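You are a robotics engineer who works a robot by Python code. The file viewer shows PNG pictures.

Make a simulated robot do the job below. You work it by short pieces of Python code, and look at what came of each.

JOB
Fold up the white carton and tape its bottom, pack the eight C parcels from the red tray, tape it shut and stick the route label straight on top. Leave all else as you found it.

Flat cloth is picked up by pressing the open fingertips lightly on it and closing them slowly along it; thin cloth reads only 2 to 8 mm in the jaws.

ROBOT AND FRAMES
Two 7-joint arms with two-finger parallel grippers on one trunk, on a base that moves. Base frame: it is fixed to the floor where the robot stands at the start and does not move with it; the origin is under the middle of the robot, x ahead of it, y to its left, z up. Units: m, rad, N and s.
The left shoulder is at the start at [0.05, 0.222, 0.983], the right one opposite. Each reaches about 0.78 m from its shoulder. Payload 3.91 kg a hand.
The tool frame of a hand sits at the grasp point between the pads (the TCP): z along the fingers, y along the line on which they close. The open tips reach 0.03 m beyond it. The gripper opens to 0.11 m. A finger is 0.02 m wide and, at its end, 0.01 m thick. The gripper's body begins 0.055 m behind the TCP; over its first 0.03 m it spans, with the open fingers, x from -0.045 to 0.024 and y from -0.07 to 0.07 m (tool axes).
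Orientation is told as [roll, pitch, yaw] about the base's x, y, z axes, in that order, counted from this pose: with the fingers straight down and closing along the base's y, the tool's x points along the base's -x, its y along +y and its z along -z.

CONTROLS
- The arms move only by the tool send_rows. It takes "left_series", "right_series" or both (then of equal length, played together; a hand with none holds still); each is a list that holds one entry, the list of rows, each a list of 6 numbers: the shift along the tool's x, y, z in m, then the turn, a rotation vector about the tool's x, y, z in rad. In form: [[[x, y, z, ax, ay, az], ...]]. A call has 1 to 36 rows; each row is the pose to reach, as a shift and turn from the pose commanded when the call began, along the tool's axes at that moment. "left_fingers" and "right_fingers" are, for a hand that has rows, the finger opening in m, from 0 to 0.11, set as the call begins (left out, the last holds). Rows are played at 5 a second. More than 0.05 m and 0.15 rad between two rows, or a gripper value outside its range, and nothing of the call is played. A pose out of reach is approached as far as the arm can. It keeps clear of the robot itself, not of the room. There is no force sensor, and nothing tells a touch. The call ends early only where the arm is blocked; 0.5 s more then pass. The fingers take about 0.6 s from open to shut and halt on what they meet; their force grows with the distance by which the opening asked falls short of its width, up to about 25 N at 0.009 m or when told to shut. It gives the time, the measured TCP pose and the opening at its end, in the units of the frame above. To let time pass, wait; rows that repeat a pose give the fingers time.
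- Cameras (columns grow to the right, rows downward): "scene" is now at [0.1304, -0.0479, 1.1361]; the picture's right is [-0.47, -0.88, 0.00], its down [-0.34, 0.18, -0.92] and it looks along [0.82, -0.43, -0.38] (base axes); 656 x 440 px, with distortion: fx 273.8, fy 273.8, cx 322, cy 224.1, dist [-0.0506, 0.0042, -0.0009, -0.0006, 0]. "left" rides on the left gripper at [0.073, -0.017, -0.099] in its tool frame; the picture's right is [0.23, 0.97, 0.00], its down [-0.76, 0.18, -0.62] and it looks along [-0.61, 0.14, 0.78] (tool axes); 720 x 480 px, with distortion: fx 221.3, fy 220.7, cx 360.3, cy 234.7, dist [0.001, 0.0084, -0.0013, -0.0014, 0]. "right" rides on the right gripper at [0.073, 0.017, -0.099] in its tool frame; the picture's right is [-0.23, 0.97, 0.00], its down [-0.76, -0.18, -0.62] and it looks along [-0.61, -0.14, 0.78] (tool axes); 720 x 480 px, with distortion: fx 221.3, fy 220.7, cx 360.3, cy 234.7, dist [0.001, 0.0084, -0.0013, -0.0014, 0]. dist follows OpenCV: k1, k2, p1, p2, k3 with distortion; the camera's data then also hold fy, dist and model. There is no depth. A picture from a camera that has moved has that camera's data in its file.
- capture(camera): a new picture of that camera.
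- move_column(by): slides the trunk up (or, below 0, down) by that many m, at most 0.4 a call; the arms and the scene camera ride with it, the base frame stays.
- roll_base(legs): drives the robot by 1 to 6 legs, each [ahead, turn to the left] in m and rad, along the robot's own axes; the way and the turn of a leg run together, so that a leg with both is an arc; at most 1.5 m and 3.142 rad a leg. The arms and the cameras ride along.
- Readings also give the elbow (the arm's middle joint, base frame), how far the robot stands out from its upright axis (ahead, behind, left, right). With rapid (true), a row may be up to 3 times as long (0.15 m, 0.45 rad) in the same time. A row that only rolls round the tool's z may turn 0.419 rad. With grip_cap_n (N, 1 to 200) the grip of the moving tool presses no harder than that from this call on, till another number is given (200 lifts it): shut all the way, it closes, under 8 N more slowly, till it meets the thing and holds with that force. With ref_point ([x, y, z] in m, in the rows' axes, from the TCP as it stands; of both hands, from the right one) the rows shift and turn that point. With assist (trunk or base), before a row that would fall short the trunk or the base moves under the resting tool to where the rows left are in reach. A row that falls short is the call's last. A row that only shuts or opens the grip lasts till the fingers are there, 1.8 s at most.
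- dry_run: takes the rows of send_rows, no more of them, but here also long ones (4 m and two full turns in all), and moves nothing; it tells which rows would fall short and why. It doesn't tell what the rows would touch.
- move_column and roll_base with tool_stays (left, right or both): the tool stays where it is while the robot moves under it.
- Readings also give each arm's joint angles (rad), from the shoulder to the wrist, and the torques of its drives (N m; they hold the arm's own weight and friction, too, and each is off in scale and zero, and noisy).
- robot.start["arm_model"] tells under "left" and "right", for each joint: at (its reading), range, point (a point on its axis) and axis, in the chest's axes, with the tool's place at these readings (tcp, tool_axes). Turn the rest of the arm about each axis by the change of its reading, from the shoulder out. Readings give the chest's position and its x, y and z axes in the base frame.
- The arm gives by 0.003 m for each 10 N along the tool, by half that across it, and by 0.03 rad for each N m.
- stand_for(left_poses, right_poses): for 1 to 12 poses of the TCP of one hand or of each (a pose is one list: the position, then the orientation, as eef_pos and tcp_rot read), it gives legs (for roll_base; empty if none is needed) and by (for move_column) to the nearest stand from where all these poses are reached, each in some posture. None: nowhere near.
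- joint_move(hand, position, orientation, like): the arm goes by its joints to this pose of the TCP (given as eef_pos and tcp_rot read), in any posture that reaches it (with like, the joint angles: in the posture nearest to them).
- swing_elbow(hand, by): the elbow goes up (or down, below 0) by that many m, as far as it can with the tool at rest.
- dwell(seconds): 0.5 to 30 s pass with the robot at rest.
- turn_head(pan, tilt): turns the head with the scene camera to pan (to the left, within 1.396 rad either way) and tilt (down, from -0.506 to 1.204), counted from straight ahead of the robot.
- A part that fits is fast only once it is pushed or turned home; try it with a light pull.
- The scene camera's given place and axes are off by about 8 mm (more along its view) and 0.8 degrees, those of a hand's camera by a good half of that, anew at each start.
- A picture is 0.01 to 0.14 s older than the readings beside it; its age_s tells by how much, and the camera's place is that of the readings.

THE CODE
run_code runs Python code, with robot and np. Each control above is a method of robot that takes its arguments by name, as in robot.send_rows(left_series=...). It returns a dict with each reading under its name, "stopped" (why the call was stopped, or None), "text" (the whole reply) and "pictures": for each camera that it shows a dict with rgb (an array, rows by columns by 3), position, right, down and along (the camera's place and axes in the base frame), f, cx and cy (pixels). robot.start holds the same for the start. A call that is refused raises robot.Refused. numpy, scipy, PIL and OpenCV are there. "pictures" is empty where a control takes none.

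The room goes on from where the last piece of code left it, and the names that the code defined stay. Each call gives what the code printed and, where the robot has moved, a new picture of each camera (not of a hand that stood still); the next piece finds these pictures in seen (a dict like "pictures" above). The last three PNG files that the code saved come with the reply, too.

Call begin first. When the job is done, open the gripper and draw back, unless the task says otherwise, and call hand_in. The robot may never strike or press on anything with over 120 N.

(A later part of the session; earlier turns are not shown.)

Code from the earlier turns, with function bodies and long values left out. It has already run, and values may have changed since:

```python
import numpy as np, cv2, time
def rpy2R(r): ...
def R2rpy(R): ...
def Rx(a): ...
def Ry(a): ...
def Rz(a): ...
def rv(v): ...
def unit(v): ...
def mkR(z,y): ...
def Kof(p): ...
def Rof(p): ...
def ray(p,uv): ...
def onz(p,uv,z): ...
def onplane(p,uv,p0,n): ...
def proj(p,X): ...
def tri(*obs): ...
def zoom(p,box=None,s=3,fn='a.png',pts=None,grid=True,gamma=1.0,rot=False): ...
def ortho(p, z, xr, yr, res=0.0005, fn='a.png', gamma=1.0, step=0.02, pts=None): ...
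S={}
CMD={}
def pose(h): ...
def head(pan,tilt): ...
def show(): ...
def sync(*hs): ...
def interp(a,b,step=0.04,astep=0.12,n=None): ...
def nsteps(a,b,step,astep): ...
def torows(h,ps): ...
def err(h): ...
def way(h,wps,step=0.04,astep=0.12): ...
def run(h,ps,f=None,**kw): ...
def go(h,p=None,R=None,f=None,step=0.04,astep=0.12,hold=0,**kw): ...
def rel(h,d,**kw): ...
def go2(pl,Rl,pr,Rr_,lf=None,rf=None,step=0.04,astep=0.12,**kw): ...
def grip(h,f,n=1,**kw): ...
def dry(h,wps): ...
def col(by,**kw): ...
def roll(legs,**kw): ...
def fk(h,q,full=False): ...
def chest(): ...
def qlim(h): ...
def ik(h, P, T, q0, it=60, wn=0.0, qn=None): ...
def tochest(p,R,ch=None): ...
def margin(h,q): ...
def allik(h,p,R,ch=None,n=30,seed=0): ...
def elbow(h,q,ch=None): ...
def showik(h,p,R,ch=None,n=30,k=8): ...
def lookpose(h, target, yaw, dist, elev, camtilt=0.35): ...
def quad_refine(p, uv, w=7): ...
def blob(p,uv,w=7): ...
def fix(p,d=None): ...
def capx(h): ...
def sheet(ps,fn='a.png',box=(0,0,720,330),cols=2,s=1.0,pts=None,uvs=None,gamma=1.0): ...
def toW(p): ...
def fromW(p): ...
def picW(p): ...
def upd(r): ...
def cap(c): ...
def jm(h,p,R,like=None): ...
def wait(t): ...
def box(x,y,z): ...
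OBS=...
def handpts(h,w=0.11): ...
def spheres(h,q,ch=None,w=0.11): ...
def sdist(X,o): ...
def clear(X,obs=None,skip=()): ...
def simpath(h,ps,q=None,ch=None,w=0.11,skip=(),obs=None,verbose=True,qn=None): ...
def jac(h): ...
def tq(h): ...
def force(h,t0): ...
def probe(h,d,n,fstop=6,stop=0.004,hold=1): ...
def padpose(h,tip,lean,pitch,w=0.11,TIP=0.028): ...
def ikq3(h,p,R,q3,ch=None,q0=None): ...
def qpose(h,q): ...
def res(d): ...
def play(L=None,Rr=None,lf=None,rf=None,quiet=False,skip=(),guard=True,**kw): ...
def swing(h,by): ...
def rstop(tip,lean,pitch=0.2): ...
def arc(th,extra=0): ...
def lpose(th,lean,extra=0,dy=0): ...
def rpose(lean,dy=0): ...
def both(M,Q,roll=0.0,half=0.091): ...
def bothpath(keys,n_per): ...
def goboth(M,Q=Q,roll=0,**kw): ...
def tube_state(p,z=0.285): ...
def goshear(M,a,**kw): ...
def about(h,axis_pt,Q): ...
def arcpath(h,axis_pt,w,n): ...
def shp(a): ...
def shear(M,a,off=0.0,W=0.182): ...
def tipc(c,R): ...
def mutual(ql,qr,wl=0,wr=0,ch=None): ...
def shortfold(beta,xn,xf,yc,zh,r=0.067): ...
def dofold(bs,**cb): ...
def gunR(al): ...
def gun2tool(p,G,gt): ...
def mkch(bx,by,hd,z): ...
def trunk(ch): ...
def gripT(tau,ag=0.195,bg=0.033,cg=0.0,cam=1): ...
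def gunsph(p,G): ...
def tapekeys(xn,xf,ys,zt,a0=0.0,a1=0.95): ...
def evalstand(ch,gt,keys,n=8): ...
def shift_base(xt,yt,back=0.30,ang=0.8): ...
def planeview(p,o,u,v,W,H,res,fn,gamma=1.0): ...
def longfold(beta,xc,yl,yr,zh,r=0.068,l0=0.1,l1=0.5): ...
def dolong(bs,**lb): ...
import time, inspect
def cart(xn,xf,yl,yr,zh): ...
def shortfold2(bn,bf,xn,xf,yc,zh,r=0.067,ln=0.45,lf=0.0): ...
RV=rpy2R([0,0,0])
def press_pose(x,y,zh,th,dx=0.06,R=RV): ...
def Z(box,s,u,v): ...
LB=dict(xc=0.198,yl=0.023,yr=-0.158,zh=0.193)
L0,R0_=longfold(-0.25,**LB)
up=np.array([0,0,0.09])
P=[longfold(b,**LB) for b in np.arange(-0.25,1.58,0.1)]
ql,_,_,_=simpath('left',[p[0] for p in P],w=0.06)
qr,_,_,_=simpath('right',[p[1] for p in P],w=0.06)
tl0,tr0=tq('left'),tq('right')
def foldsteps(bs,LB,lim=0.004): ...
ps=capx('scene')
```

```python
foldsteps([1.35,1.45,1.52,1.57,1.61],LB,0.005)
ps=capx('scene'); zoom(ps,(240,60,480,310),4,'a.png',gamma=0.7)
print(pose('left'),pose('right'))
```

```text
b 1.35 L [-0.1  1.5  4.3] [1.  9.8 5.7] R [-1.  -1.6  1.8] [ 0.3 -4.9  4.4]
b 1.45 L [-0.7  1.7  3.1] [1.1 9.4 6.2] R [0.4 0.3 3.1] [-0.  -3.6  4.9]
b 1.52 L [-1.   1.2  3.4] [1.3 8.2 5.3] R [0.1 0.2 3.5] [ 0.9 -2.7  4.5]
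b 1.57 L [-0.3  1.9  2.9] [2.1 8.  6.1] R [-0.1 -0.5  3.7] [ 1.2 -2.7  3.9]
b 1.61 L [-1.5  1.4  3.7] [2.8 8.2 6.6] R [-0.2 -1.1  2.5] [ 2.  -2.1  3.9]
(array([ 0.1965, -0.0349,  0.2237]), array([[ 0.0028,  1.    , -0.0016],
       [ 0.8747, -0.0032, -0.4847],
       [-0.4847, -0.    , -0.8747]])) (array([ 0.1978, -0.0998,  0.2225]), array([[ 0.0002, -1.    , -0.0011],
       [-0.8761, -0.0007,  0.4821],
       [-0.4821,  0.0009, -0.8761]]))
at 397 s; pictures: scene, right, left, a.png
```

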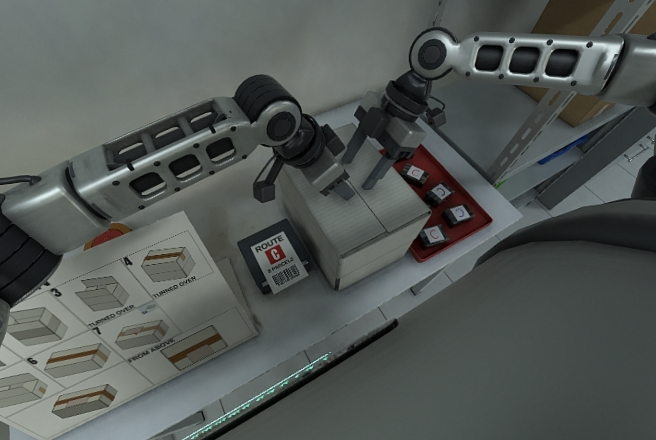

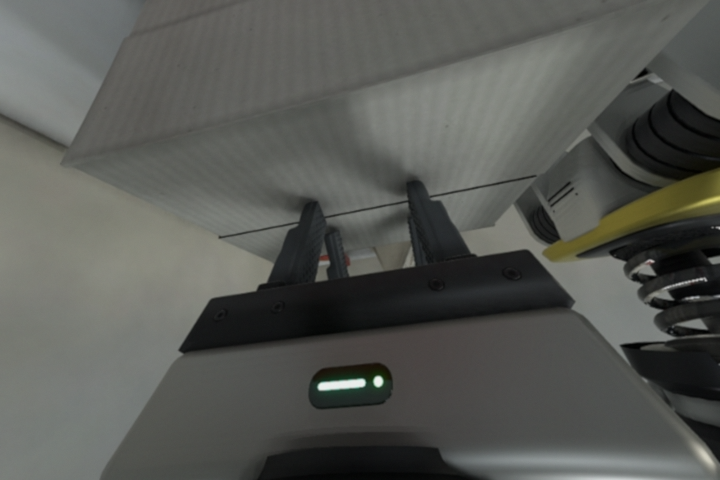

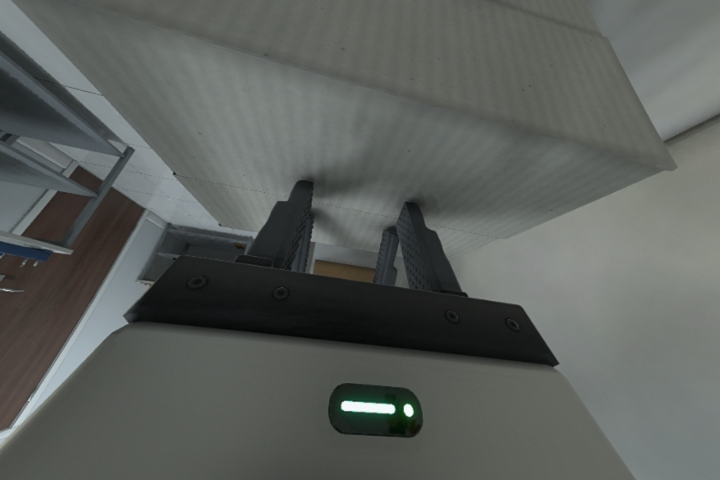

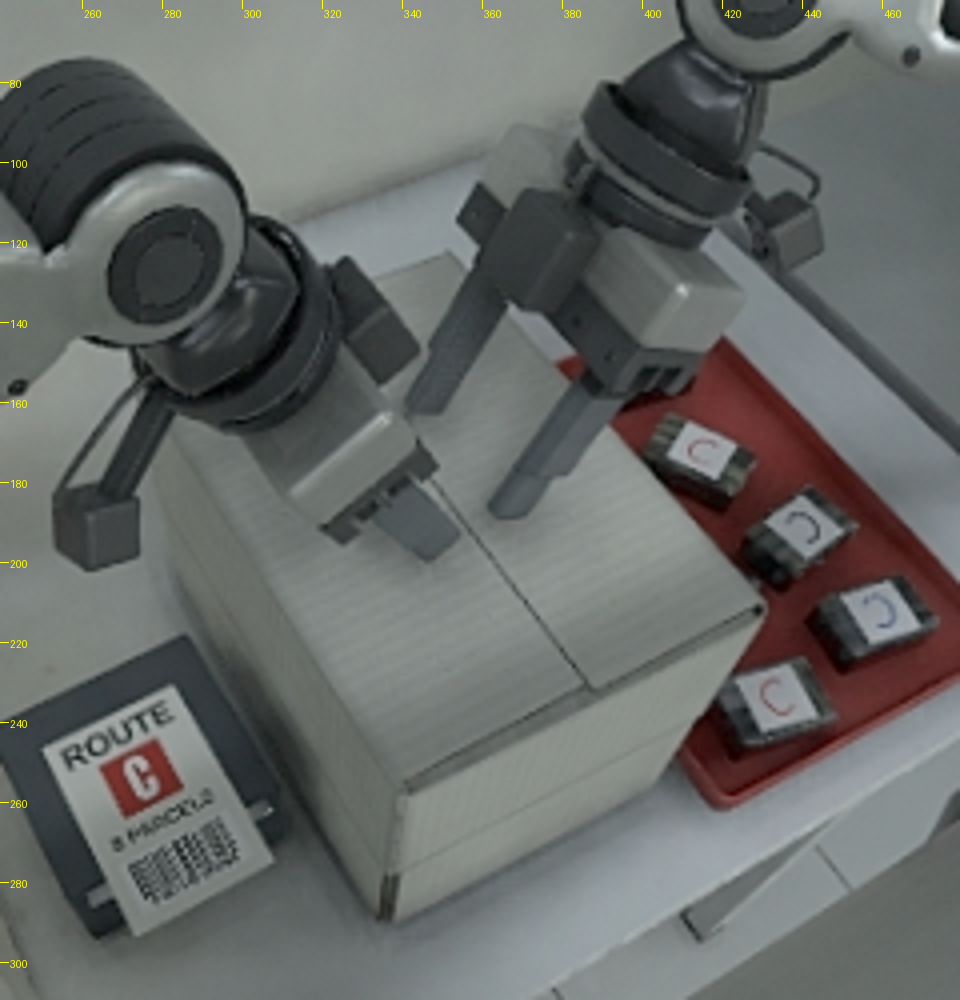

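```python
foldsteps([1.66,1.70],LB,0.006)
ps=capx('scene'); ps_closed=ps; zoom(ps,(300,180,450,280),8,'a.png',gamma=0.7)
wait(6)
print(np.round(force('left',tl0),1),np.round(force('right',tr0),1))
```

```text
b 1.66 L [-0.1  2.2  6. ] [ 1.8  9.8 10. ] R [-0.2 -1.1  5.5] [ 4.1 -1.5  6.7]
halt
[1.9 8.8 9.4] [ 2.5 -2.6  7.2]
at 404 s; pictures: scene, a.png
```

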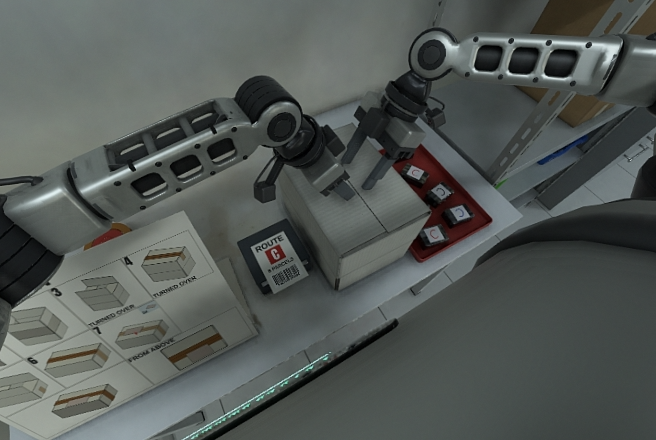

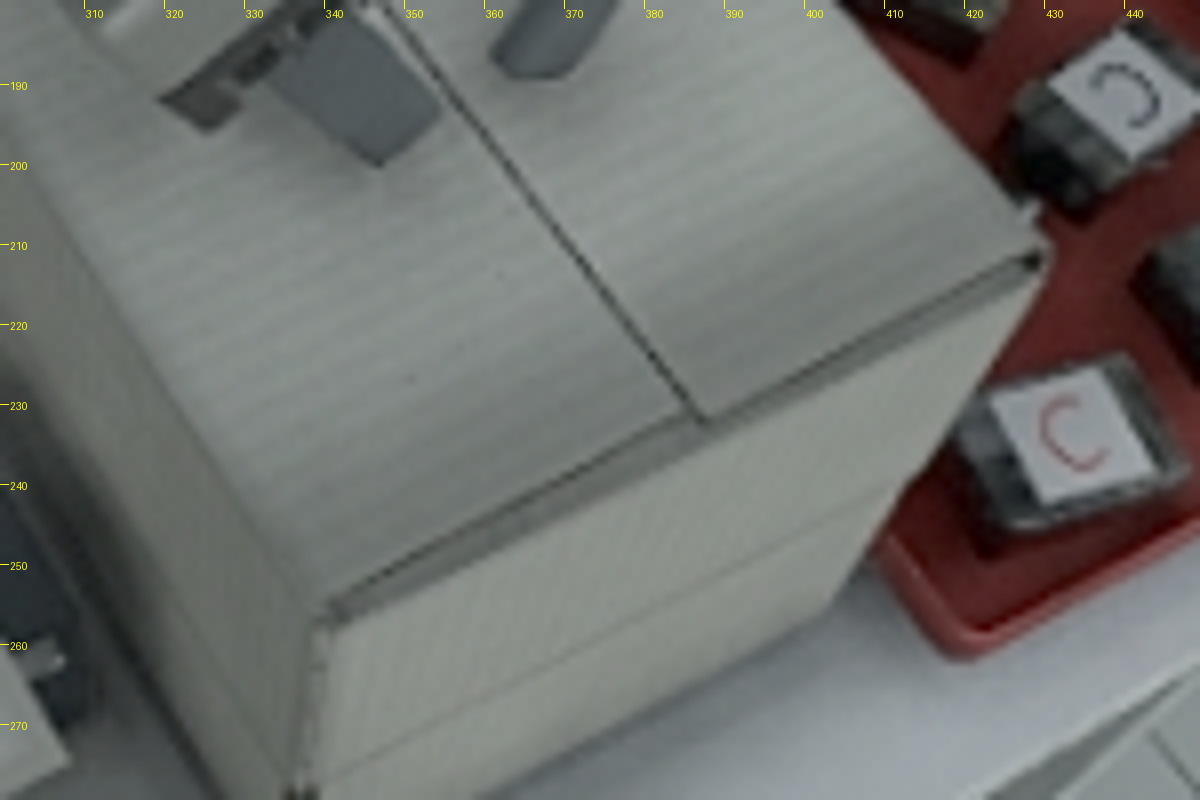

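```python
print(pose('left')[0],pose('right')[0])
for nm,uv in dict(nearL=(322,625),nearR=(1048,270),seamR=(708,422),seamL=(690,408)).items():
    print(nm,onz(ps,Z((300,180),8,*uv),0.195 if 'seam' in nm else 0.189))
dolong(np.arange(1.55,0.44,-0.1),**LB)
go2(CMD['left'][0]+[0,0.03,0.08],None,CMD['right'][0]+[0,-0.03,0.08],None)
ps=capx('scene'); zoom(ps,(240,60,480,310),4,'a.png',gamma=0.7)
```

```text
[ 0.1979 -0.0347  0.2225] [ 0.1978 -0.0994  0.2221]
nearL [0.0712 0.0244 0.189 ]
nearR [ 0.0646 -0.1578  0.189 ]
seamR [ 0.0687 -0.0669  0.195 ]
seamL [ 0.0732 -0.0655  0.195 ]
left at [0.1987 0.0108 0.2789] rpy [-0.    -0.23  -1.569] err mm [0.7 1.4 0.5] rot [-0.001 -0.     0.002] w 0.0599
right at [ 0.1968 -0.1451  0.2801] rpy [ 0.001 -0.235  1.569] err mm [-1.2 -0.7  1.7] rot [ 0.006  0.001 -0.002] w 0.0598
left at [0.1965 0.0396 0.3591] rpy [ 0.001 -0.231 -1.567] err mm [-1.5  0.2  0.7] rot [-0.002 -0.001  0.004] w 0.0599
right at [ 0.1979 -0.1743  0.3591] rpy [ 0.001 -0.238  1.572] err mm [-0.1  0.1  0.7] rot [0.009 0.001 0.001] w 0.0598
at 408 s; pictures: scene, right, left, a.png
```

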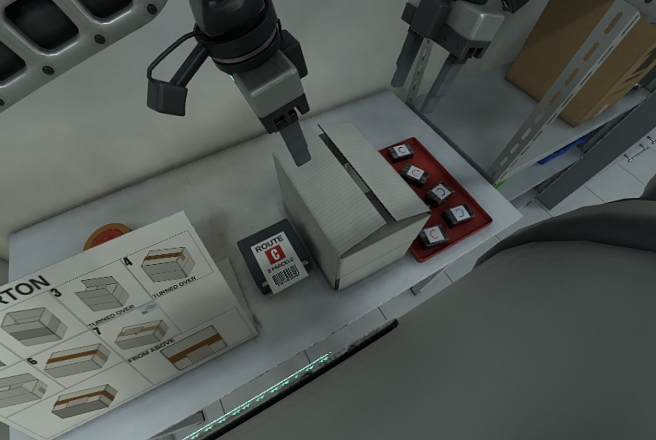

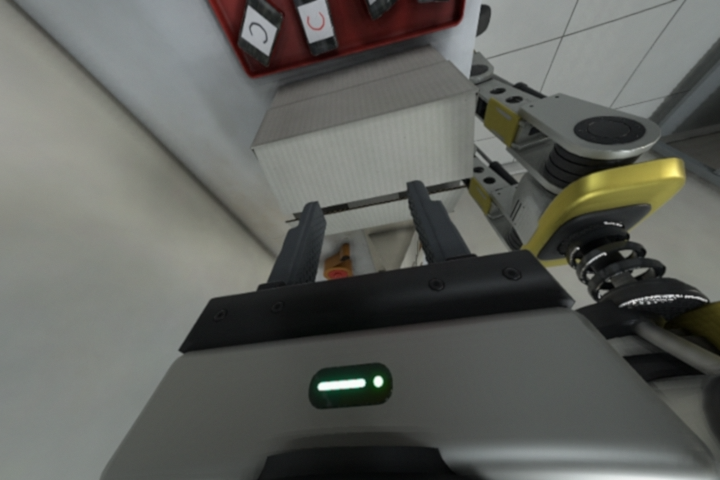

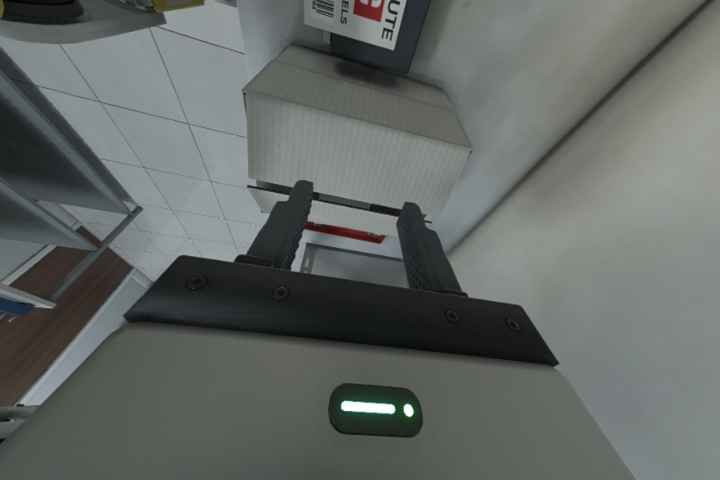

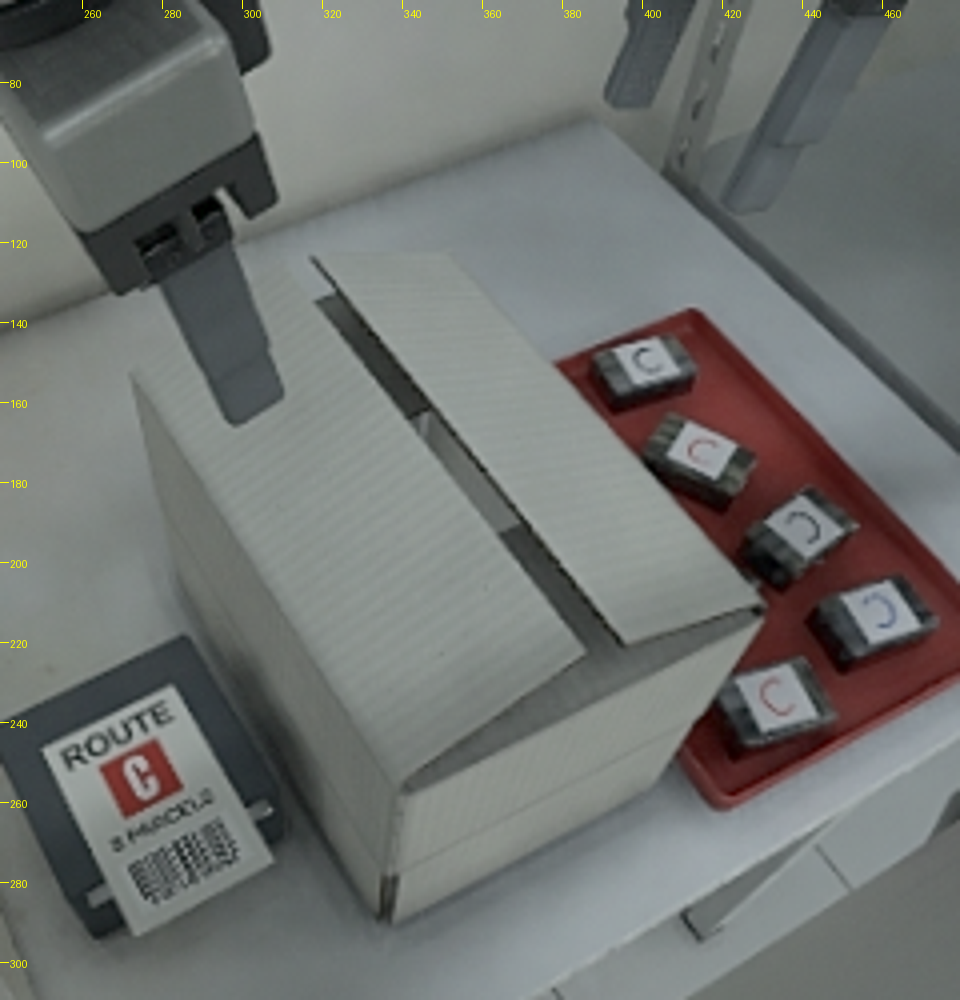

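```python
OBS['carton']=box((0.066,0.33),(-0.16,0.025),(0,0.228))
def pickpose(yg,tau,rho,xg=0.373,zg=0.031):
    R=Ry(-rho)@Rx(-tau)@rpy2R([0,0,-np.pi/2])
    return np.array([xg,yg,zg]),R
print(pickpose(0.52,0.3,0.2)[1][:,2])
q0=np.array(S['left_joint angles'])
for by in (0.164,0.24,0.31):
  for cz in (0.485,0.45):
    for tau,rho in ((0,0),(-0.25,0),(0,0.15),(-0.25,0.15)):
        ch=mkch(-0.167,by,0,cz); p,R=pickpose(0.54,tau,rho); best=None
        for q3 in (-1.6,-2.0,-2.4,-2.8):
            q,e=ikq3('left',p,R,q3,ch,q0)
            c=clear(spheres('left',q,ch,0.06),skip=('table',)); m=margin('left',q).min()
            sc=min(c[0],m/5)-e*10
            if best is None or sc>best[0]: best=(sc,e,c,m,q)
        print(by,cz,tau,rho,'e %.4f'%best[1],best[2],'m %.2f'%best[3],np.round(best[4],2))
print(qlim('left'))
```

```text
[ 0.1898 -0.2955 -0.9363]
0.164 0.485 0 0 e 0.0000 (-0.029, 'gun') m 0.46 [ 1.08  0.51 -1.59  0.5   1.6  -1.07 -1.59]
0.164 0.485 -0.25 0 e 0.0000 (-0.03, 'gun') m 0.57 [ 1.19  0.47 -1.99  0.63  1.58 -1.01 -1.27]
0.164 0.485 0 0.15 e 0.0000 (-0.031, 'gun') m 0.77 [ 1.06  0.68 -1.6   0.8   1.49 -0.89 -1.41]
0.164 0.485 -0.25 0.15 e 0.0000 (-0.033, 'gun') m 0.00 [ 1.41  0.46 -2.57  0.88  1.86 -0.65 -1.04]
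0.164 0.45 0 0 e 0.0000 (-0.029, 'gun') m 0.68 [ 1.14  0.63 -1.6   0.72  1.55 -1.13 -1.47]
0.164 0.45 -0.25 0 e 0.0000 (-0.03, 'gun') m 0.56 [ 1.29  0.56 -2.    0.81  1.53 -1.06 -1.2 ]
0.164 0.45 0 0.15 e 0.0000 (-0.031, 'gun') m 0.92 [ 1.13  0.76 -1.61  0.95  1.46 -0.96 -1.33]
0.164 0.45 -0.25 0.15 e 0.0000 (-0.033, 'gun') m 0.00 [ 1.52  0.51 -2.57  1.02  1.79 -0.69 -0.98]
0.24 0.485 0 0 e 0.0000 (-0.029, 'gun') m 0.69 [ 1.09  0.49 -1.61  0.72  1.48 -1.08 -1.31]
0.24 0.485 -0.25 0 e 0.0000 (-0.03, 'gun') m 0.56 [ 1.22  0.39 -2.    0.74  1.5  -1.06 -1.06]
0.24 0.485 0 0.15 e 0.0000 (-0.031, 'gun') m 0.01 [ 1.44  0.43 -2.55  0.96  2.16 -0.55 -1.24]
0.24 0.485 -0.25 0.15 e 0.0000 (-0.033, 'gun') m 0.00 [ 1.43  0.33 -2.57  0.96  1.76 -0.69 -0.81]
0.24 0.45 0 0 e 0.0000 (-0.029, 'gun') m 0.85 [ 1.15  0.58 -1.61  0.88  1.46 -1.14 -1.23]
0.24 0.45 -0.25 0 e 0.0000 (-0.03, 'gun') m 0.56 [ 1.31  0.46 -2.01  0.9   1.48 -1.11 -1.  ]
0.24 0.45 0 0.15 e 0.0000 (-0.031, 'gun') m 0.58 [ 1.31  0.65 -1.99  1.09  1.57 -0.84 -1.06]
0.24 0.45 -0.25 0.15 e 0.0000 (-0.033, 'gun') m 0.00 [ 1.54  0.38 -2.57  1.1   1.72 -0.73 -0.77]
0.31 0.485 0 0 e 0.0000 (-0.029, 'gun') m 0.75 [ 1.1   0.4  -1.62  0.78  1.41 -1.1  -1.14]
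0.31 0.485 -0.25 0 e 0.0000 (-0.03, 'gun') m 0.56 [ 1.22  0.26 -2.01  0.74  1.48 -1.1  -0.94]
0.31 0.485 0 0.15 e 0.0000 (-0.031, 'gun') m 0.57 [ 1.24  0.47 -1.99  1.    1.5  -0.81 -0.92]
0.31 0.485 -0.25 0.15 e 0.0000 (-0.033, 'gun') m 0.00 [ 1.43  0.19 -2.57  0.96  1.76 -0.74 -0.68]
0.31 0.45 0 0 e 0.0000 (-0.029, 'gun') m 0.85 [ 1.16  0.47 -1.62  0.93  1.41 -1.16 -1.07]
0.31 0.45 -0.25 0 e 0.0000 (-0.03, 'gun') m 0.56 [ 1.31  0.33 -2.01  0.9   1.47 -1.16 -0.88]
0.31 0.45 0 0.15 e 0.0000 (-0.031, 'gun') m 0.57 [ 1.32  0.53 -1.99  1.13  1.49 -0.87 -0.87]
0.31 0.45 -0.25 0.15 e 0.0000 (-0.033, 'gun') m 0.00 [ 1.54  0.23 -2.57  1.09  1.74 -0.77 -0.64]
[[-1.1519  2.9671]
 [-0.4014  2.5656]
 [-2.5656  2.5656]
 [ 0.0349  2.5133]
 [-2.8623  2.8623]
 [-2.0071  2.0071]
 [-3.002   3.002 ]]
at 408 s; pictures: none, as the robot has not moved
```

```python
print({k:(np.round(v[0],3),np.round(v[2],3)) for k,v in OBS.items()})
for by in (0.164,0.24):
  for cz in (0.485,):
    for yg,tau,rho in ((0.54,0,0),(0.52,0,0),(0.54,-0.25,0),(0.52,-0.25,0),(0.52,-0.5,0),(0.52,0,0.1),(0.52,0.25,0)):
        ch=mkch(-0.167,by,0,cz); p,R=pickpose(yg,tau,rho); o=[]
        for q3 in (-1.3,-1.6,-2.0,-2.4):
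            q,e=ikq3('left',p,R,q3,ch,q0)
            c=clear(spheres('left',q,ch,0.06),skip=('table','gun')); m=margin('left',q).min()
            o.append('e%.3f c%.3f%s m%.2f'%(e,c[0],c[1][:5],m))
        print(by,cz,yg,tau,rho,o)
```

```text
{'table': (array([ 0.3 ,  0.09, -0.02]), array([0.3 , 0.6 , 0.02])), 'wall': (array([0.755, 0.   , 0.5  ]), array([0.145, 2.   , 1.5  ])), 'lwall': (array([-0.5  ,  0.875,  0.5  ]), array([1.5  , 0.125, 1.5  ])), 'card': (array([0.148, 0.416, 0.132]), array([0.154, 0.213, 0.004])), 'cardleg': (array([0.21 , 0.415, 0.06 ]), array([0.06 , 0.135, 0.06 ])), 'disp': (array([0.178, 0.106, 0.038]), array([0.073, 0.061, 0.038])), 'tray': (array([ 0.192, -0.3  ,  0.02 ]), array([0.167, 0.12 , 0.02 ])), 'shelf': (array([ 0.355, -1.01 ,  0.1  ]), array([0.245, 0.49 , 1.1  ])), 'gun': (array([0.4  , 0.495, 0.03 ]), array([0.055, 0.125, 0.03 ])), 'gunhead': (array([0.359, 0.339, 0.029]), array([0.032, 0.031, 0.029])), 'carton': (array([ 0.198, -0.068,  0.114]), array([0.132, 0.092, 0.114]))}
0.164 0.485 0.54 0 0 ['e0.000 c-0.017card m0.46', 'e0.000 c-0.010card m0.46', 'e0.000 c-0.001card m0.46', 'e0.000 c0.006card m0.30']
0.164 0.485 0.52 0 0 ['e0.000 c-0.018card m0.55', 'e0.000 c-0.010card m0.55', 'e0.000 c0.001card m0.55', 'e0.000 c0.009card m0.30']
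0.164 0.485 0.54 -0.25 0 ['e0.000 c-0.022card m0.59', 'e0.000 c-0.013card m0.59', 'e0.000 c-0.001card m0.57', 'e0.000 c0.010card m0.24']
0.164 0.485 0.52 -0.25 0 ['e0.000 c-0.023card m0.64', 'e0.000 c-0.013card m0.64', 'e0.000 c0.001card m0.57', 'e0.000 c0.012card m0.23']
0.164 0.485 0.52 -0.5 0 ['e0.000 c-0.033card m0.59', 'e0.000 c-0.023card m0.59', 'e0.000 c-0.010card m0.53', 'e0.000 c0.001card m0.19']
0.164 0.485 0.52 0 0.1 ['e0.000 c-0.027card m0.75', 'e0.000 c-0.018card m0.75', 'e0.000 c-0.007card m0.61', 'e0.000 c0.003card m0.29']
0.164 0.485 0.52 0.25 0 ['e0.001 c-0.016card m0.10', 'e0.001 c-0.016card m0.10', 'e0.001 c-0.016card m0.10', 'e0.001 c-0.016card m0.10']
0.24 0.485 0.54 0 0 ['e0.000 c-0.020card m0.69', 'e0.000 c-0.010card m0.69', 'e0.000 c0.005card m0.61', 'e0.000 c0.015card m0.29']
0.24 0.485 0.52 0 0 ['e0.000 c-0.021card m0.71', 'e0.000 c-0.010card m0.71', 'e0.000 c0.005card m0.61', 'e0.000 c0.016card m0.29']
0.24 0.485 0.54 -0.25 0 ['e0.000 c-0.024card m0.71', 'e0.000 c-0.012card m0.71', 'e0.000 c0.003card m0.56', 'e0.000 c0.016card m0.23']
0.24 0.485 0.52 -0.25 0 ['e0.000 c-0.025card m0.72', 'e0.000 c-0.012card m0.72', 'e0.000 c0.004card m0.56', 'e0.000 c0.017card m0.23']
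0.24 0.485 0.52 -0.5 0 ['e0.000 c-0.033card m0.60', 'e0.000 c-0.022card m0.60', 'e0.000 c-0.009card m0.53', 'e0.000 c0.002card m0.19']
0.24 0.485 0.52 0 0.1 ['e0.000 c-0.025card m0.88', 'e0.000 c-0.016card m0.88', 'e0.000 c-0.002card m0.59', 'e0.000 c0.010card m0.27']
0.24 0.485 0.52 0.25 0 ['e0.000 c-0.024card m0.60', 'e0.000 c-0.015card m0.60', 'e0.000 c-0.004card m0.60', 'e0.000 c0.007card m0.36']
at 408 s; pictures: none, as the robot has not moved
```

```python
for by,hd in ((0.164,0),(0.24,0),(0.30,0),(0.3,-0.15)):
    for yg,tau,rho in ((0.498,0,0),(0.498,0,-0.1),(0.498,0,-0.2)):
        ch=mkch(-0.167,by,hd,0.485); p,R=pickpose(yg,tau,rho,zg=0.038); o=[]
        for q3 in (-2.0,-2.2,-2.45):
            q,e=ikq3('left',p,R,q3,ch,q0)
            c=clear(spheres('left',q,ch,0.06),skip=('table','gun')); m=margin('left',q).min()
            o.append('e%.3f c%.3f%s q3 %.2f q4 %.2f'%(e,c[0],c[1][:5],q[2],q[3]))
        print(by,hd,yg,tau,rho,o)
def flatG(psi):  # gun lying hub up, handle direction angle psi
    a=np.array([np.cos(psi),np.sin(psi),0]); c=np.array([0,0,1.]); return np.column_stack([np.cross(a,c),a,c])
print('right pick')
for by in (0.164,0.24):
  ch=mkch(-0.167,by,0,0.485)
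  for cam in (1,-1):
    for tau in (0.52,0.75):
      gt=gripT(tau,ag=0.185,cam=cam); p,R=gun2tool((0.57,0.09,0.031),flatG(np.pi),gt)
      o=allik('right',p,R,ch,n=14)
      print(by,cam,tau,[(np.round(q,2).tolist(),clear(spheres('right',q,ch,0.06),skip=('table','gun','gunhead'))) for q in o[:2]])
```

```text
0.164 0 0.498 0 0 ['e0.000 c0.007card q3 -1.95 q4 0.69', 'e0.000 c0.012card q3 -2.12 q4 0.69', 'e0.000 c0.017card q3 -2.31 q4 0.69']
0.164 0 0.498 0 -0.1 ['e0.000 c0.005card q3 -1.94 q4 0.41', 'e0.000 c0.009card q3 -2.11 q4 0.42', 'e0.000 c0.013card q3 -2.31 q4 0.42']
0.164 0 0.498 0 -0.2 ['e0.014 c0.006card q3 -1.98 q4 0.31', 'e0.038 c-0.010card q3 -2.08 q4 0.03', 'e0.014 c0.010card q3 -2.33 q4 0.31']
0.24 0 0.498 0 0 ['e0.000 c0.012card q3 -1.96 q4 0.81', 'e0.000 c0.017card q3 -2.13 q4 0.81', 'e0.000 c0.023card q3 -2.32 q4 0.81']
0.24 0 0.498 0 -0.1 ['e0.000 c0.011card q3 -1.95 q4 0.59', 'e0.000 c0.016card q3 -2.11 q4 0.59', 'e0.000 c0.022card q3 -2.31 q4 0.60']
0.24 0 0.498 0 -0.2 ['e0.002 c0.003card q3 -1.93 q4 0.14', 'e0.002 c0.003card q3 -2.10 q4 0.14', 'e0.002 c0.003card q3 -2.31 q4 0.14']
0.3 0 0.498 0 0 ['e0.000 c0.012card q3 -1.97 q4 0.81', 'e0.000 c0.020card q3 -2.13 q4 0.81', 'e0.000 c0.025card q3 -2.31 q4 0.81']
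0.3 0 0.498 0 -0.1 ['e0.000 c0.012card q3 -1.95 q4 0.60', 'e0.000 c0.018card q3 -2.11 q4 0.60', 'e0.000 c0.024card q3 -2.31 q4 0.60']
0.3 0 0.498 0 -0.2 ['e0.002 c0.004card q3 -1.93 q4 0.14', 'e0.002 c0.004card q3 -2.10 q4 0.14', 'e0.002 c0.004card q3 -2.31 q4 0.14']
0.3 -0.15 0.498 0 0 ['e0.000 c0.026card q3 -1.98 q4 1.07', 'e0.000 c0.031cardl q3 -2.15 q4 1.07', 'e0.000 c0.031cardl q3 -2.34 q4 1.07']
0.3 -0.15 0.498 0 -0.1 ['e0.000 c0.029card q3 -1.97 q4 0.93', 'e0.000 c0.037card q3 -2.13 q4 0.93', 'e0.000 c0.038cardl q3 -2.32 q4 0.93']
0.3 -0.15 0.498 0 -0.2 ['e0.000 c0.030card q3 -1.95 q4 0.75', 'e0.000 c0.037card q3 -2.12 q4 0.75', 'e0.000 c0.044card q3 -2.31 q4 0.75']
right pick
0.164 1 0.52 [([1.04, 0.14, -1.74, 1.01, -2.5, 0.89, -1.82], (-0.015, 'carton')), ([0.44, -0.27, -0.24, 1.01, 2.81, 1.02, -2.74], (-0.027, 'carton'))]
0.164 1 0.75 [([1.09, 0.14, -1.98, 1.1, -2.8, 0.86, -1.38], (-0.027, 'disp')), ([1.34, -0.07, -2.54, 1.1, 0.58, -0.71, 2.19], (-0.027, 'disp'))]
0.164 -1 0.52 [([0.99, 0.15, -1.64, 1.01, -2.55, 0.92, 1.26], (-0.019, 'carton')), ([0.76, 0.11, -1.18, 1.01, -2.83, 1.02, 1.0], (-0.03, 'carton'))]
0.164 -1 0.75 [([1.14, 0.12, -2.07, 1.1, 0.38, -0.85, -1.31], (-0.02, 'carton')), ([1.08, 0.14, -1.97, 1.1, -2.81, 0.87, 1.76], (-0.025, 'carton'))]
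0.24 1 0.52 [([1.13, 0.34, -1.9, 1.17, -2.44, 0.78, -1.77], (-0.014, 'disp')), ([0.65, 0.28, -1.01, 1.17, -2.83, 1.02, -2.3], (-0.038, 'carton'))]
0.24 1 0.75 [([1.33, 0.19, -2.43, 1.25, 0.37, -0.72, 2.16], (-0.027, 'disp')), ([1.13, 0.34, -2.02, 1.25, -2.86, 0.8, -1.33], (-0.027, 'disp'))]
0.24 -1 0.52 [([1.04, 0.36, -1.73, 1.17, -2.5, 0.84, 1.28], (-0.01, 'carton')), ([0.63, 0.27, -0.97, 1.17, -2.85, 1.03, 0.82], (-0.04, 'carton'))]
0.24 -1 0.75 [([1.07, 0.37, -1.92, 1.25, 0.25, -0.81, -1.41], (-0.021, 'carton')), ([0.25, -0.35, 0.13, 1.25, 2.78, 0.72, -0.01], (0.023, 'disp'))]
at 408 s; pictures: none, as the robot has not moved
```

```python
print({k:v for k,v in S.items() if 'stand' in k or 'out' in k or 'extent' in k})
print([k for k in S])
qB=np.array([1.14,0.12,-2.07,1.1,0.38,-0.85,-1.31])
for by in (0.26,0.30):
  ch=mkch(-0.167,by,0,0.485)
  for (rx,ry,psi) in ((0.57,0.10,np.pi),(0.55,0.14,np.pi+0.2),(0.53,0.20,np.pi+0.5)):
    for tau in (0.52,0.7):
      gt=gripT(tau,ag=0.185,cam=-1); p,R=gun2tool((rx,ry,0.036),flatG(psi),gt); o=[]
      for q3 in (-1.8,-2.1,-2.4):
        q,e=ikq3('right',p,R,q3,ch,qB); c=clear(spheres('right',q,ch,0.06),skip=('table','gun','gunhead'))
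        o.append('e%.3f c%.3f%s m%.2f'%(e,c[0],c[1][:5],margin('right',q).min()))
      print(by,rx,ry,round(psi,2),tau,np.round(p,3),o,np.round(q,2))
```

```text
{'stands out': [0.421, 0.293, 0.293, 0.577], "left joints allow a turn about the tool's z of": [2.967, -2.967], 'right hand out of reach, approached as far as the arm can': 'row 8 (row 8: joint 2, 6 at its end (1 is at the shoulder); short by 0.013 m and 0.122 rad)', "right joints allow a turn about the tool's z of": [3.84, -1.92], 'left hand out of reach, approached as far as the arm can': 'row 3 (row 3: joint 4 at its end (1 is at the shoulder); short by 0.013 m and 0.017 rad)'}
['stopped', 'text', 'time_s', 'left_eef_pos', 'left_tcp_rot', 'left_width', 'left_joint angles', 'left_joint torques', 'left_elbow', 'right_eef_pos', 'right_tcp_rot', 'right_width', 'right_joint angles', 'right_joint torques', 'right_elbow', 'trunk travel left (down, up)', 'robot x, y, heading', 'stands out', 'chest position', 'chest axes', 'head pan, tilt', 'taken', "left joints allow a turn about the tool's z of", 'right hand out of reach, approached as far as the arm can', "right joints allow a turn about the tool's z of", 'stopped in leg 2', 'stopped in leg 1', 'left hand out of reach, approached as far as the arm can', 'stopped in row 2 (left hand)']
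0.26 0.57 0.1 3.14 0.52 [0.385 0.133 0.036] ['e0.000 c0.004carto m0.73', 'e0.000 c0.019carto m0.46', 'e0.000 c0.030carto m0.20'] [ 1.38  0.23 -2.36  1.2   0.87 -0.59 -1.47]
0.26 0.57 0.1 3.14 0.7 [0.385 0.133 0.036] ['e0.000 c-0.010carto m0.72', 'e0.000 c0.004carto m0.46', 'e0.000 c0.020carto m0.21'] [ 1.33  0.26 -2.36  1.27  0.44 -0.69 -1.13]
0.26 0.55 0.14 3.34 0.52 [0.362 0.136 0.036] ['e0.000 c-0.002carto m0.69', 'e0.000 c0.007carto m0.42', 'e0.000 c0.018carto m0.16'] [ 1.41  0.29 -2.41  1.33  0.72 -0.51 -1.49]
0.26 0.55 0.14 3.34 0.7 [0.362 0.136 0.036] ['e0.000 c-0.019carto m0.70', 'e0.000 c-0.008carto m0.44', 'e0.000 c0.001carto m0.21'] [ 1.34  0.35 -2.36  1.39  0.26 -0.62 -1.16]
0.26 0.53 0.2 3.64 0.52 [0.352 0.14  0.036] ['e0.000 c-0.011carto m0.49', 'e0.000 c0.003carto m0.17', 'e0.000 c0.006disp m0.04'] [ 1.47  0.28 -2.53  1.35  0.62 -0.29 -1.57]
0.26 0.53 0.2 3.64 0.7 [0.352 0.14  0.036] ['e0.000 c-0.036carto m0.58', 'e0.000 c-0.029carto m0.39', 'e0.000 c-0.022carto m0.23'] [ 1.33  0.43 -2.34  1.4   0.08 -0.4  -1.31]
0.3 0.57 0.1 3.14 0.52 [0.385 0.133 0.036] ['e0.000 c0.010carto m0.73', 'e0.000 c0.024carto m0.45', 'e0.000 c0.034carto m0.18'] [ 1.39  0.33 -2.38  1.24  0.83 -0.54 -1.48]
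0.3 0.57 0.1 3.14 0.7 [0.385 0.133 0.036] ['e0.000 c-0.004carto m0.72', 'e0.000 c0.009carto m0.45', 'e0.000 c0.024carto m0.21'] [ 1.34  0.36 -2.36  1.31  0.37 -0.65 -1.12]
0.3 0.55 0.14 3.34 0.52 [0.362 0.136 0.036] ['e0.000 c0.002carto m0.68', 'e0.000 c0.011carto m0.39', 'e0.000 c0.022carto m0.13'] [ 1.43  0.38 -2.44  1.36  0.67 -0.45 -1.49]
0.3 0.55 0.14 3.34 0.7 [0.362 0.136 0.036] ['e0.000 c-0.014carto m0.69', 'e0.000 c-0.004carto m0.44', 'e0.000 c0.004carto m0.21'] [ 1.34  0.45 -2.35  1.41  0.19 -0.57 -1.17]
0.3 0.53 0.2 3.64 0.52 [0.352 0.14  0.036] ['e0.000 c0.000carto m0.31', 'e0.000 c0.006disp m0.10', 'e0.000 c0.006disp m0.02'] [ 1.48  0.38 -2.54  1.37  0.55 -0.24 -1.58]
0.3 0.53 0.2 3.64 0.7 [0.352 0.14  0.036] ['e0.000 c-0.030carto m0.55', 'e0.000 c-0.025carto m0.39', 'e0.000 c-0.020carto m0.25'] [ 1.32  0.54 -2.31  1.41  0.02 -0.33 -1.32]
at 408 s; pictures: none, as the robot has not moved
```

```python
def gunL(al): return np.column_stack([[-np.cos(al),0,np.sin(al)],[np.sin(al),0,np.cos(al)],[0,1,0]])
def keysL(xn,xf,ys,zt):
    A=[((xn-0.012,ys,zt-0.055),-0.35),((xn-0.012,ys,zt),-0.1),((xn+0.02,ys,zt+0.012),0.0),((xn+0.08,ys,zt+0.012),0.1)]
    B=[((xn+0.08,ys,zt+0.012),0.1),((xf-0.08,ys,zt+0.012),0.5),((xf,ys,zt+0.012),0.85),((xf+0.012,ys,zt-0.07),0.92),((xf+0.02,ys,zt-0.07),0.55)]
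    return A,B
def evalL(ch,gt,keys,q,obs_skip=('table','gun','gunhead','carton')):
    ps_=[gun2tool(p,gunL(al),gt) for p,al in keys]; tr=trunk(ch)
    cg=min(clear(gunsph(np.array(p),gunL(al)),tr)[0] for p,al in keys)
    q,e=ik('left',*tochest(*ps_[0],ch),q); me=e; mm=9; cc=(9,''); prev=ps_[0]; Q=[]
    for pp in ps_:
        for x in interp(prev,pp,0.05,0.2):
            q,e=ik('left',*tochest(*x,ch),q); me=max(me,e); mm=min(mm,margin('left',q).min())
        X=spheres('left',q,ch,0.025); cc=min(cc,clear(X,skip=obs_skip),clear(X[:-16],tr),clear(X[-8:],tr)); prev=pp; Q.append(q)
    return 'gun-trunk %.3f ikerr %.3f margin %.2f clear %s'%(cg,me,mm,cc),Q
gt=gripT(0.0,ag=0.18,cam=1)
A,B=keysL(0.03,0.289,-0.066,0.196)
ch=mkch(-0.168,-0.07,0,0.42)
o=showik('left',*gun2tool(B[1][0],gunL(B[1][1]),gt),ch,n=20)
```

```text
[ 1.65  0.81 -1.8   1.84  0.3   0.58 -1.41] m 0.68 elb [0.1  0.35 0.43]
[ 0.82  0.58 -0.68  1.84 -1.03  0.86 -0.4 ] m 0.68 elb [0.08 0.3  0.26]
[ 1.73  0.8  -1.91  1.84 -2.72 -0.6   1.63] m 0.14 elb [0.1  0.35 0.45]
[ 0.6  -0.36  0.2   1.84  1.26 -1.85  2.85] m 0.04 elb [0.06 0.05 0.2 ]
[ 0.6  -0.4   0.23  1.84 -1.91  1.88 -0.3 ] m 0.01 elb [0.05 0.04 0.2 ]
at 408 s; pictures: none, as the robot has not moved
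```

```python
qm=np.array([1.65,0.81,-1.8,1.84,0.3,0.58,-1.41])
for zt in (0.196,0.104):
  for xn in (0.068,0.03):
    A,B=keysL(xn,xn+0.259,-0.066,zt)
    for tau in (0.0,-0.25):
      gt=gripT(tau,ag=0.18,cam=1)
      for by in (-0.07,):
        s,Q=evalL(mkch(-0.30,by,0,zt+0.29),gt,A[::-1],qm); print('A',zt,xn,tau,by,s,np.round(Q[-1],2))
        s,Q=evalL(mkch(-0.168,by,0,zt+0.22),gt,B,qm); print('  B',s,np.round(Q[-2],2))
```

```text
A 0.196 0.068 0.0 -0.07 gun-trunk 0.097 ikerr 0.000 margin 0.23 clear (0.082, 'trunk') [ 0.82  1.   -1.54  2.26 -0.05  0.31 -2.59]
  B gun-trunk 0.098 ikerr 0.016 margin 0.13 clear (0.038, 'card') [ 1.38  0.12 -1.95  0.36  0.38  1.34 -0.98]
A 0.196 0.068 -0.25 -0.07 gun-trunk 0.097 ikerr 0.000 margin 0.23 clear (0.088, 'trunk') [ 0.7   0.91 -1.47  2.09  0.08  0.62 -2.78]
  B gun-trunk 0.098 ikerr 0.000 margin 0.15 clear (0.009, 'card') [ 1.31  0.21 -1.8   0.56  0.48  1.12 -1.14]
A 0.196 0.03 0.0 -0.07 gun-trunk 0.059 ikerr 0.000 margin 0.10 clear (0.044, 'trunk') [ 0.71  1.04 -1.52  2.37 -0.1   0.24 -2.64]
  B gun-trunk 0.060 ikerr 0.002 margin 0.00 clear (0.03, 'card') [ 1.42  0.26 -1.97  0.69  0.41  1.2  -1.07]
A 0.196 0.03 -0.25 -0.07 gun-trunk 0.059 ikerr 0.000 margin 0.16 clear (0.05, 'trunk') [ 0.61  0.95 -1.47  2.2   0.05  0.57 -2.85]
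  B gun-trunk 0.060 ikerr 0.000 margin 0.02 clear (-0.002, 'card') [ 1.32  0.4  -1.78  0.96  0.51  0.93 -1.26]
A 0.104 0.068 0.0 -0.07 gun-trunk 0.097 ikerr 0.000 margin 0.23 clear (0.078, 'card') [ 0.82  1.   -1.54  2.26 -0.05  0.31 -2.59]
  B gun-trunk 0.098 ikerr 0.016 margin 0.13 clear (-0.035, 'card') [ 1.38  0.12 -1.95  0.36  0.38  1.34 -0.98]
A 0.104 0.068 -0.25 -0.07 gun-trunk 0.097 ikerr 0.000 margin 0.23 clear (0.068, 'card') [ 0.7   0.91 -1.47  2.09  0.08  0.62 -2.78]
  B gun-trunk 0.098 ikerr 0.000 margin 0.15 clear (-0.035, 'card') [ 1.31  0.21 -1.8   0.56  0.48  1.12 -1.14]
A 0.104 0.03 0.0 -0.07 gun-trunk 0.059 ikerr 0.000 margin 0.10 clear (0.044, 'trunk') [ 0.71  1.04 -1.52  2.37 -0.1   0.24 -2.64]
  B gun-trunk 0.060 ikerr 0.002 margin 0.00 clear (-0.032, 'card') [ 1.42  0.26 -1.97  0.69  0.41  1.2  -1.07]
A 0.104 0.03 -0.25 -0.07 gun-trunk 0.059 ikerr 0.000 margin 0.16 clear (0.05, 'trunk') [ 0.61  0.95 -1.47  2.2   0.05  0.57 -2.85]
  B gun-trunk 0.060 ikerr 0.000 margin 0.02 clear (-0.041, 'card') [ 1.32  0.4  -1.78  0.96  0.51  0.93 -1.26]
at 408 s; pictures: none, as the robot has not moved
```

```python
def gunfoot(p,G):
    P=[[0.033,a,0,0.012] for a in np.linspace(0.16,0.285,6)]+[[0.059,0.104,0,0.054],[0,0,0,0.014],[0.025,0.012,0,0.006]]
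    P=np.array(P); return np.c_[P[:,:3]@G.T+p,P[:,3]]
SK=('table','gun','gunhead')
def bestq(h,p,R,ch,seeds,q3s,w=0.06):
    best=None
    for s in seeds:
        for q3 in q3s:
            q,e=ikq3(h,p,R,q3,ch,s)
            c=clear(spheres(h,q,ch,w),skip=SK); m=margin(h,q).min()
            sc=min(c[0],m/8)-e*10
            if best is None or sc>best[0]: best=(round(sc,3),round(e,4),c,round(m,2),np.round(q,2))
    return best
qL=np.array([1.3,0.4,-2.2,0.7,1.7,-0.9,-1.3])
res=[]
import itertools
t_=time.time()
for by,(gx,gy),psi in itertools.product((0.164,0.21),((0.35,0.22),(0.35,0.27),(0.37,0.27),(0.34,0.30)),(np.radians(235),np.radians(255))):
    G=flatG(psi); org=np.array([gx,gy,0.031])-G@np.array([0.033,0.18,0])
    cf=clear(gunfoot(org,G),skip=SK)
    ch=mkch(-0.167,by,0,0.485)
    ls=[]
    for cam in (1,-1):
        pl_,Rl_=gun2tool(org,G,gripT(0,0.177,cg=0.007,cam=cam))
        s=qL.copy(); s[6]=-1.3-(psi-np.pi/2)+(0 if cam==1 else np.pi)+0.5; s[6]=np.clip((s[6]+np.pi)%(2*np.pi)-np.pi,-2.9,2.9)
        ls.append(bestq('left',pl_,Rl_,ch,[s],(-2.35,)))
    pr_,Rr_=gun2tool(org,G,gripT(0.45,0.185,cg=0.004,cam=-1))
    r=bestq('right',pr_,Rr_,mkch(-0.167,by,0,0.45),[np.array([1.2,0.2,-1.9,0.8,0.9,-0.6,-2.0])],(-1.6,-2.0,-2.3))
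    print(by,gx,gy,round(np.degrees(psi)),'foot',cf,'\n   L+',ls[0],'\n   L-',ls[1],'\n   R',r)
print(time.time()-t_)
```

```text
0.164 0.35 0.22 235 foot (0.028, 'disp') 
   L+ (np.float64(0.014), np.float64(0.0), (0.014, 'card'), np.float64(0.3), array([ 1.32, -0.02, -2.27,  0.76,  1.93, -0.92,  1.7 ])) 
   L- (np.float64(0.014), np.float64(0.0), (0.014, 'card'), np.float64(0.3), array([ 1.32, -0.02, -2.27,  0.76,  1.92, -0.92, -1.44])) 
   R (np.float64(0.007), np.float64(0.0001), (0.022, 'carton'), np.float64(0.06), array([ 1.36,  0.02, -2.19,  1.06,  1.58, -0.49, -2.94]))
0.164 0.35 0.22 255 foot (0.021, 'cardleg') 
   L+ (np.float64(0.014), np.float64(0.0), (0.014, 'card'), np.float64(0.29), array([ 1.32, -0.01, -2.28,  0.77,  1.93, -0.91,  2.06])) 
   L- (np.float64(0.014), np.float64(0.0), (0.014, 'card'), np.float64(0.29), array([ 1.32, -0.01, -2.28,  0.77,  1.93, -0.91, -1.08])) 
   R (np.float64(-1.342), np.float64(0.1342), (0.022, 'carton'), np.float64(0.0), array([ 1.63,  0.  , -2.57,  1.17,  1.7 , -0.21, -3.  ]))
0.164 0.35 0.27 235 foot (0.031, 'disp') 
   L+ (np.float64(0.014), np.float64(0.0), (0.014, 'cardleg'), np.float64(0.29), array([ 1.35,  0.12, -2.27,  0.88,  1.89, -0.88,  1.68])) 
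   L- (np.float64(0.002), np.float64(0.0), (0.002, 'cardleg'), np.float64(0.29), array([ 1.35,  0.12, -2.27,  0.88,  1.89, -0.88, -1.46])) 
   R (np.float64(0.0), np.float64(0.0001), (0.002, 'cardleg'), np.float64(0.01), array([ 1.31, -0.14, -2.16,  0.88,  1.64, -0.54, -2.99]))
0.164 0.35 0.27 255 foot (0.021, 'cardleg') 
   L+ (np.float64(0.008), np.float64(0.0), (0.008, 'cardleg'), np.float64(0.29), array([ 1.35,  0.12, -2.28,  0.89,  1.9 , -0.87,  2.04])) 
   L- (np.float64(0.013), np.float64(0.0), (0.013, 'cardleg'), np.float64(0.29), array([ 1.35,  0.12, -2.28,  0.89,  1.9 , -0.87, -1.11])) 
   R (np.float64(-1.245), np.float64(0.1245), (0.053, 'carton'), np.float64(0.0), array([ 1.54, -0.08, -2.45,  1.05,  1.68, -0.31, -3.  ]))
0.164 0.37 0.27 235 foot (0.05, 'disp') 
   L+ (np.float64(0.021), np.float64(0.0001), (0.022, 'card'), np.float64(0.3), array([ 1.31,  0.06, -2.26,  0.7 ,  1.97, -0.92,  1.56])) 
   L- (np.float64(0.021), np.float64(0.0001), (0.022, 'card'), np.float64(0.3), array([ 1.31,  0.06, -2.26,  0.7 ,  1.97, -0.92, -1.58])) 
   R (np.float64(-0.119), np.float64(0.0119), (0.01, 'cardleg'), np.float64(0.0), array([ 1.28, -0.13, -2.09,  0.83,  1.57, -0.57, -3.  ]))
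0.164 0.37 0.27 255 foot (0.041, 'cardleg') 
   L+ (np.float64(0.022), np.float64(0.0), (0.022, 'card'), np.float64(0.29), array([ 1.31,  0.06, -2.27,  0.71,  1.98, -0.92,  1.91])) 
   L- (np.float64(0.022), np.float64(0.0), (0.022, 'card'), np.float64(0.29), array([ 1.31,  0.06, -2.27,  0.71,  1.98, -0.92, -1.23])) 
   R (np.float64(-1.197), np.float64(0.1197), (0.037, 'carton'), np.float64(0.0), array([ 1.36,  0.05, -2.03,  1.05,  1.26, -0.53, -3.  ]))
0.164 0.34 0.3 235 foot (0.034, 'cardleg') 
   L+ (np.float64(0.004), np.float64(0.0), (0.004, 'cardleg'), np.float64(0.29), array([ 1.38,  0.22, -2.28,  1.01,  1.84, -0.84,  1.71])) 
   L- (np.float64(-0.008), np.float64(0.0), (-0.008, 'cardleg'), np.float64(0.29), array([ 1.38,  0.22, -2.28,  1.01,  1.84, -0.84, -1.43])) 
   R (np.float64(-0.017), np.float64(0.0), (-0.017, 'cardleg'), np.float64(0.03), array([ 1.2 , -0.18, -1.94,  0.81,  1.41, -0.66, -2.97]))
0.164 0.34 0.3 255 foot (0.011, 'cardleg') 
   L+ (np.float64(-0.002), np.float64(0.0), (-0.002, 'cardleg'), np.float64(0.28), array([ 1.38,  0.22, -2.29,  1.01,  1.85, -0.84,  2.06])) 
   L- (np.float64(-0.007), np.float64(0.0), (-0.007, 'cardleg'), np.float64(0.28), array([ 1.38,  0.22, -2.29,  1.01,  1.85, -0.84, -1.08])) 
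   R (np.float64(-0.988), np.float64(0.0988), (0.015, 'cardleg'), np.float64(0.0), array([ 1.32, -0.02, -2.01,  1.03,  1.27, -0.57, -3.  ]))
0.21 0.35 0.22 235 foot (0.028, 'disp') 
   L+ (np.float64(0.005), np.float64(0.0001), (0.006, 'card'), np.float64(0.23), array([ 1.26, -0.17, -2.27,  0.55,  1.97, -0.98,  1.67])) 
   L- (np.float64(0.005), np.float64(0.0001), (0.006, 'card'), np.float64(0.23), array([ 1.26, -0.17, -2.27,  0.55,  1.97, -0.98, -1.47])) 
   R (np.float64(0.005), np.float64(0.0001), (0.022, 'disp'), np.float64(0.05), array([ 1.39,  0.15, -2.21,  1.18,  1.55, -0.45, -2.95]))
0.21 0.35 0.22 255 foot (0.021, 'cardleg') 
   L+ (np.float64(0.006), np.float64(0.0), (0.006, 'card'), np.float64(0.24), array([ 1.26, -0.16, -2.27,  0.57,  1.98, -0.97,  2.03])) 
   L- (np.float64(0.006), np.float64(0.0), (0.006, 'card'), np.float64(0.24), array([ 1.26, -0.16, -2.27,  0.57,  1.98, -0.97, -1.11])) 
   R (np.float64(-0.94), np.float64(0.094), (0.019, 'carton'), np.float64(0.0), array([ 1.44,  0.27, -2.17,  1.31,  1.25, -0.43, -3.  ]))
0.21 0.35 0.27 235 foot (0.031, 'disp') 
   L+ (np.float64(0.014), np.float64(0.0), (0.014, 'card'), np.float64(0.3), array([ 1.32, -0.  , -2.27,  0.77,  1.92, -0.91,  1.7 ])) 
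   L- (np.float64(0.002), np.float64(0.0), (0.002, 'cardleg'), np.float64(0.3), array([ 1.32, -0.  , -2.27,  0.77,  1.92, -0.91, -1.44])) 
   R (np.float64(0.002), np.float64(0.0), (0.002, 'cardleg'), np.float64(0.04), array([ 1.25,  0.06, -1.97,  1.05,  1.39, -0.61, -2.96]))
0.21 0.35 0.27 255 foot (0.021, 'cardleg') 
   L+ (np.float64(0.008), np.float64(0.0), (0.008, 'cardleg'), np.float64(0.29), array([ 1.32, -0.  , -2.28,  0.78,  1.93, -0.91,  2.06])) 
   L- (np.float64(0.013), np.float64(0.0), (0.013, 'cardleg'), np.float64(0.29), array([ 1.32, -0.  , -2.28,  0.78,  1.93, -0.91, -1.08])) 
   R (np.float64(-1.352), np.float64(0.1352), (0.06, 'disp'), np.float64(0.0), array([ 1.63, -0.01, -2.57,  1.16,  1.71, -0.21, -3.  ]))
0.21 0.37 0.27 235 foot (0.05, 'disp') 
   L+ (np.float64(0.013), np.float64(0.0001), (0.014, 'card'), np.float64(0.3), array([ 1.26, -0.08, -2.26,  0.55,  2.01, -0.97,  1.56])) 
   L- (np.float64(0.013), np.float64(0.0001), (0.014, 'card'), np.float64(0.3), array([ 1.26, -0.08, -2.26,  0.55,  2.01, -0.97, -1.58])) 
   R (np.float64(-0.082), np.float64(0.0082), (0.012, 'cardleg'), np.float64(0.0), array([ 1.32,  0.  , -2.12,  0.98,  1.57, -0.53, -3.  ]))
0.21 0.37 0.27 255 foot (0.041, 'cardleg') 
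   L+ (np.float64(0.014), np.float64(0.0001), (0.015, 'card'), np.float64(0.29), array([ 1.27, -0.07, -2.27,  0.56,  2.01, -0.97,  1.91])) 
   L- (np.float64(0.014), np.float64(0.0001), (0.015, 'card'), np.float64(0.29), array([ 1.27, -0.07, -2.27,  0.56,  2.01, -0.97, -1.23])) 
   R (np.float64(-1.184), np.float64(0.1184), (0.059, 'card'), np.float64(0.0), array([ 1.57,  0.  , -2.47,  1.12,  1.62, -0.25, -3.  ]))
0.21 0.34 0.3 235 foot (0.034, 'cardleg') 
   L+ (np.float64(0.004), np.float64(0.0), (0.004, 'cardleg'), np.float64(0.29), array([ 1.36,  0.11, -2.27,  0.93,  1.86, -0.87,  1.75])) 
   L- (np.float64(-0.008), np.float64(0.0), (-0.008, 'cardleg'), np.float64(0.29), array([ 1.36,  0.11, -2.27,  0.93,  1.86, -0.87, -1.39])) 
   R (np.float64(-0.017), np.float64(0.0), (-0.017, 'cardleg'), np.float64(0.01), array([ 1.07,  0.03, -1.65,  1.01,  1.11, -0.8 , -3.  ]))
0.21 0.34 0.3 255 foot (0.011, 'cardleg') 
   L+ (np.float64(-0.002), np.float64(0.0), (-0.002, 'cardleg'), np.float64(0.28), array([ 1.36,  0.11, -2.28,  0.94,  1.87, -0.86,  2.11])) 
   L- (np.float64(-0.007), np.float64(0.0), (-0.007, 'cardleg'), np.float64(0.28), array([ 1.36,  0.11, -2.28,  0.94,  1.87, -0.86, -1.04])) 
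   R (np.float64(-0.86), np.float64(0.086), (0.005, 'cardleg'), np.float64(0.0), array([ 1.34,  0.1 , -2.03,  1.17,  1.25, -0.54, -3.  ]))
4.793672800064087
at 408 s; pictures: none, as the robot has not moved
```

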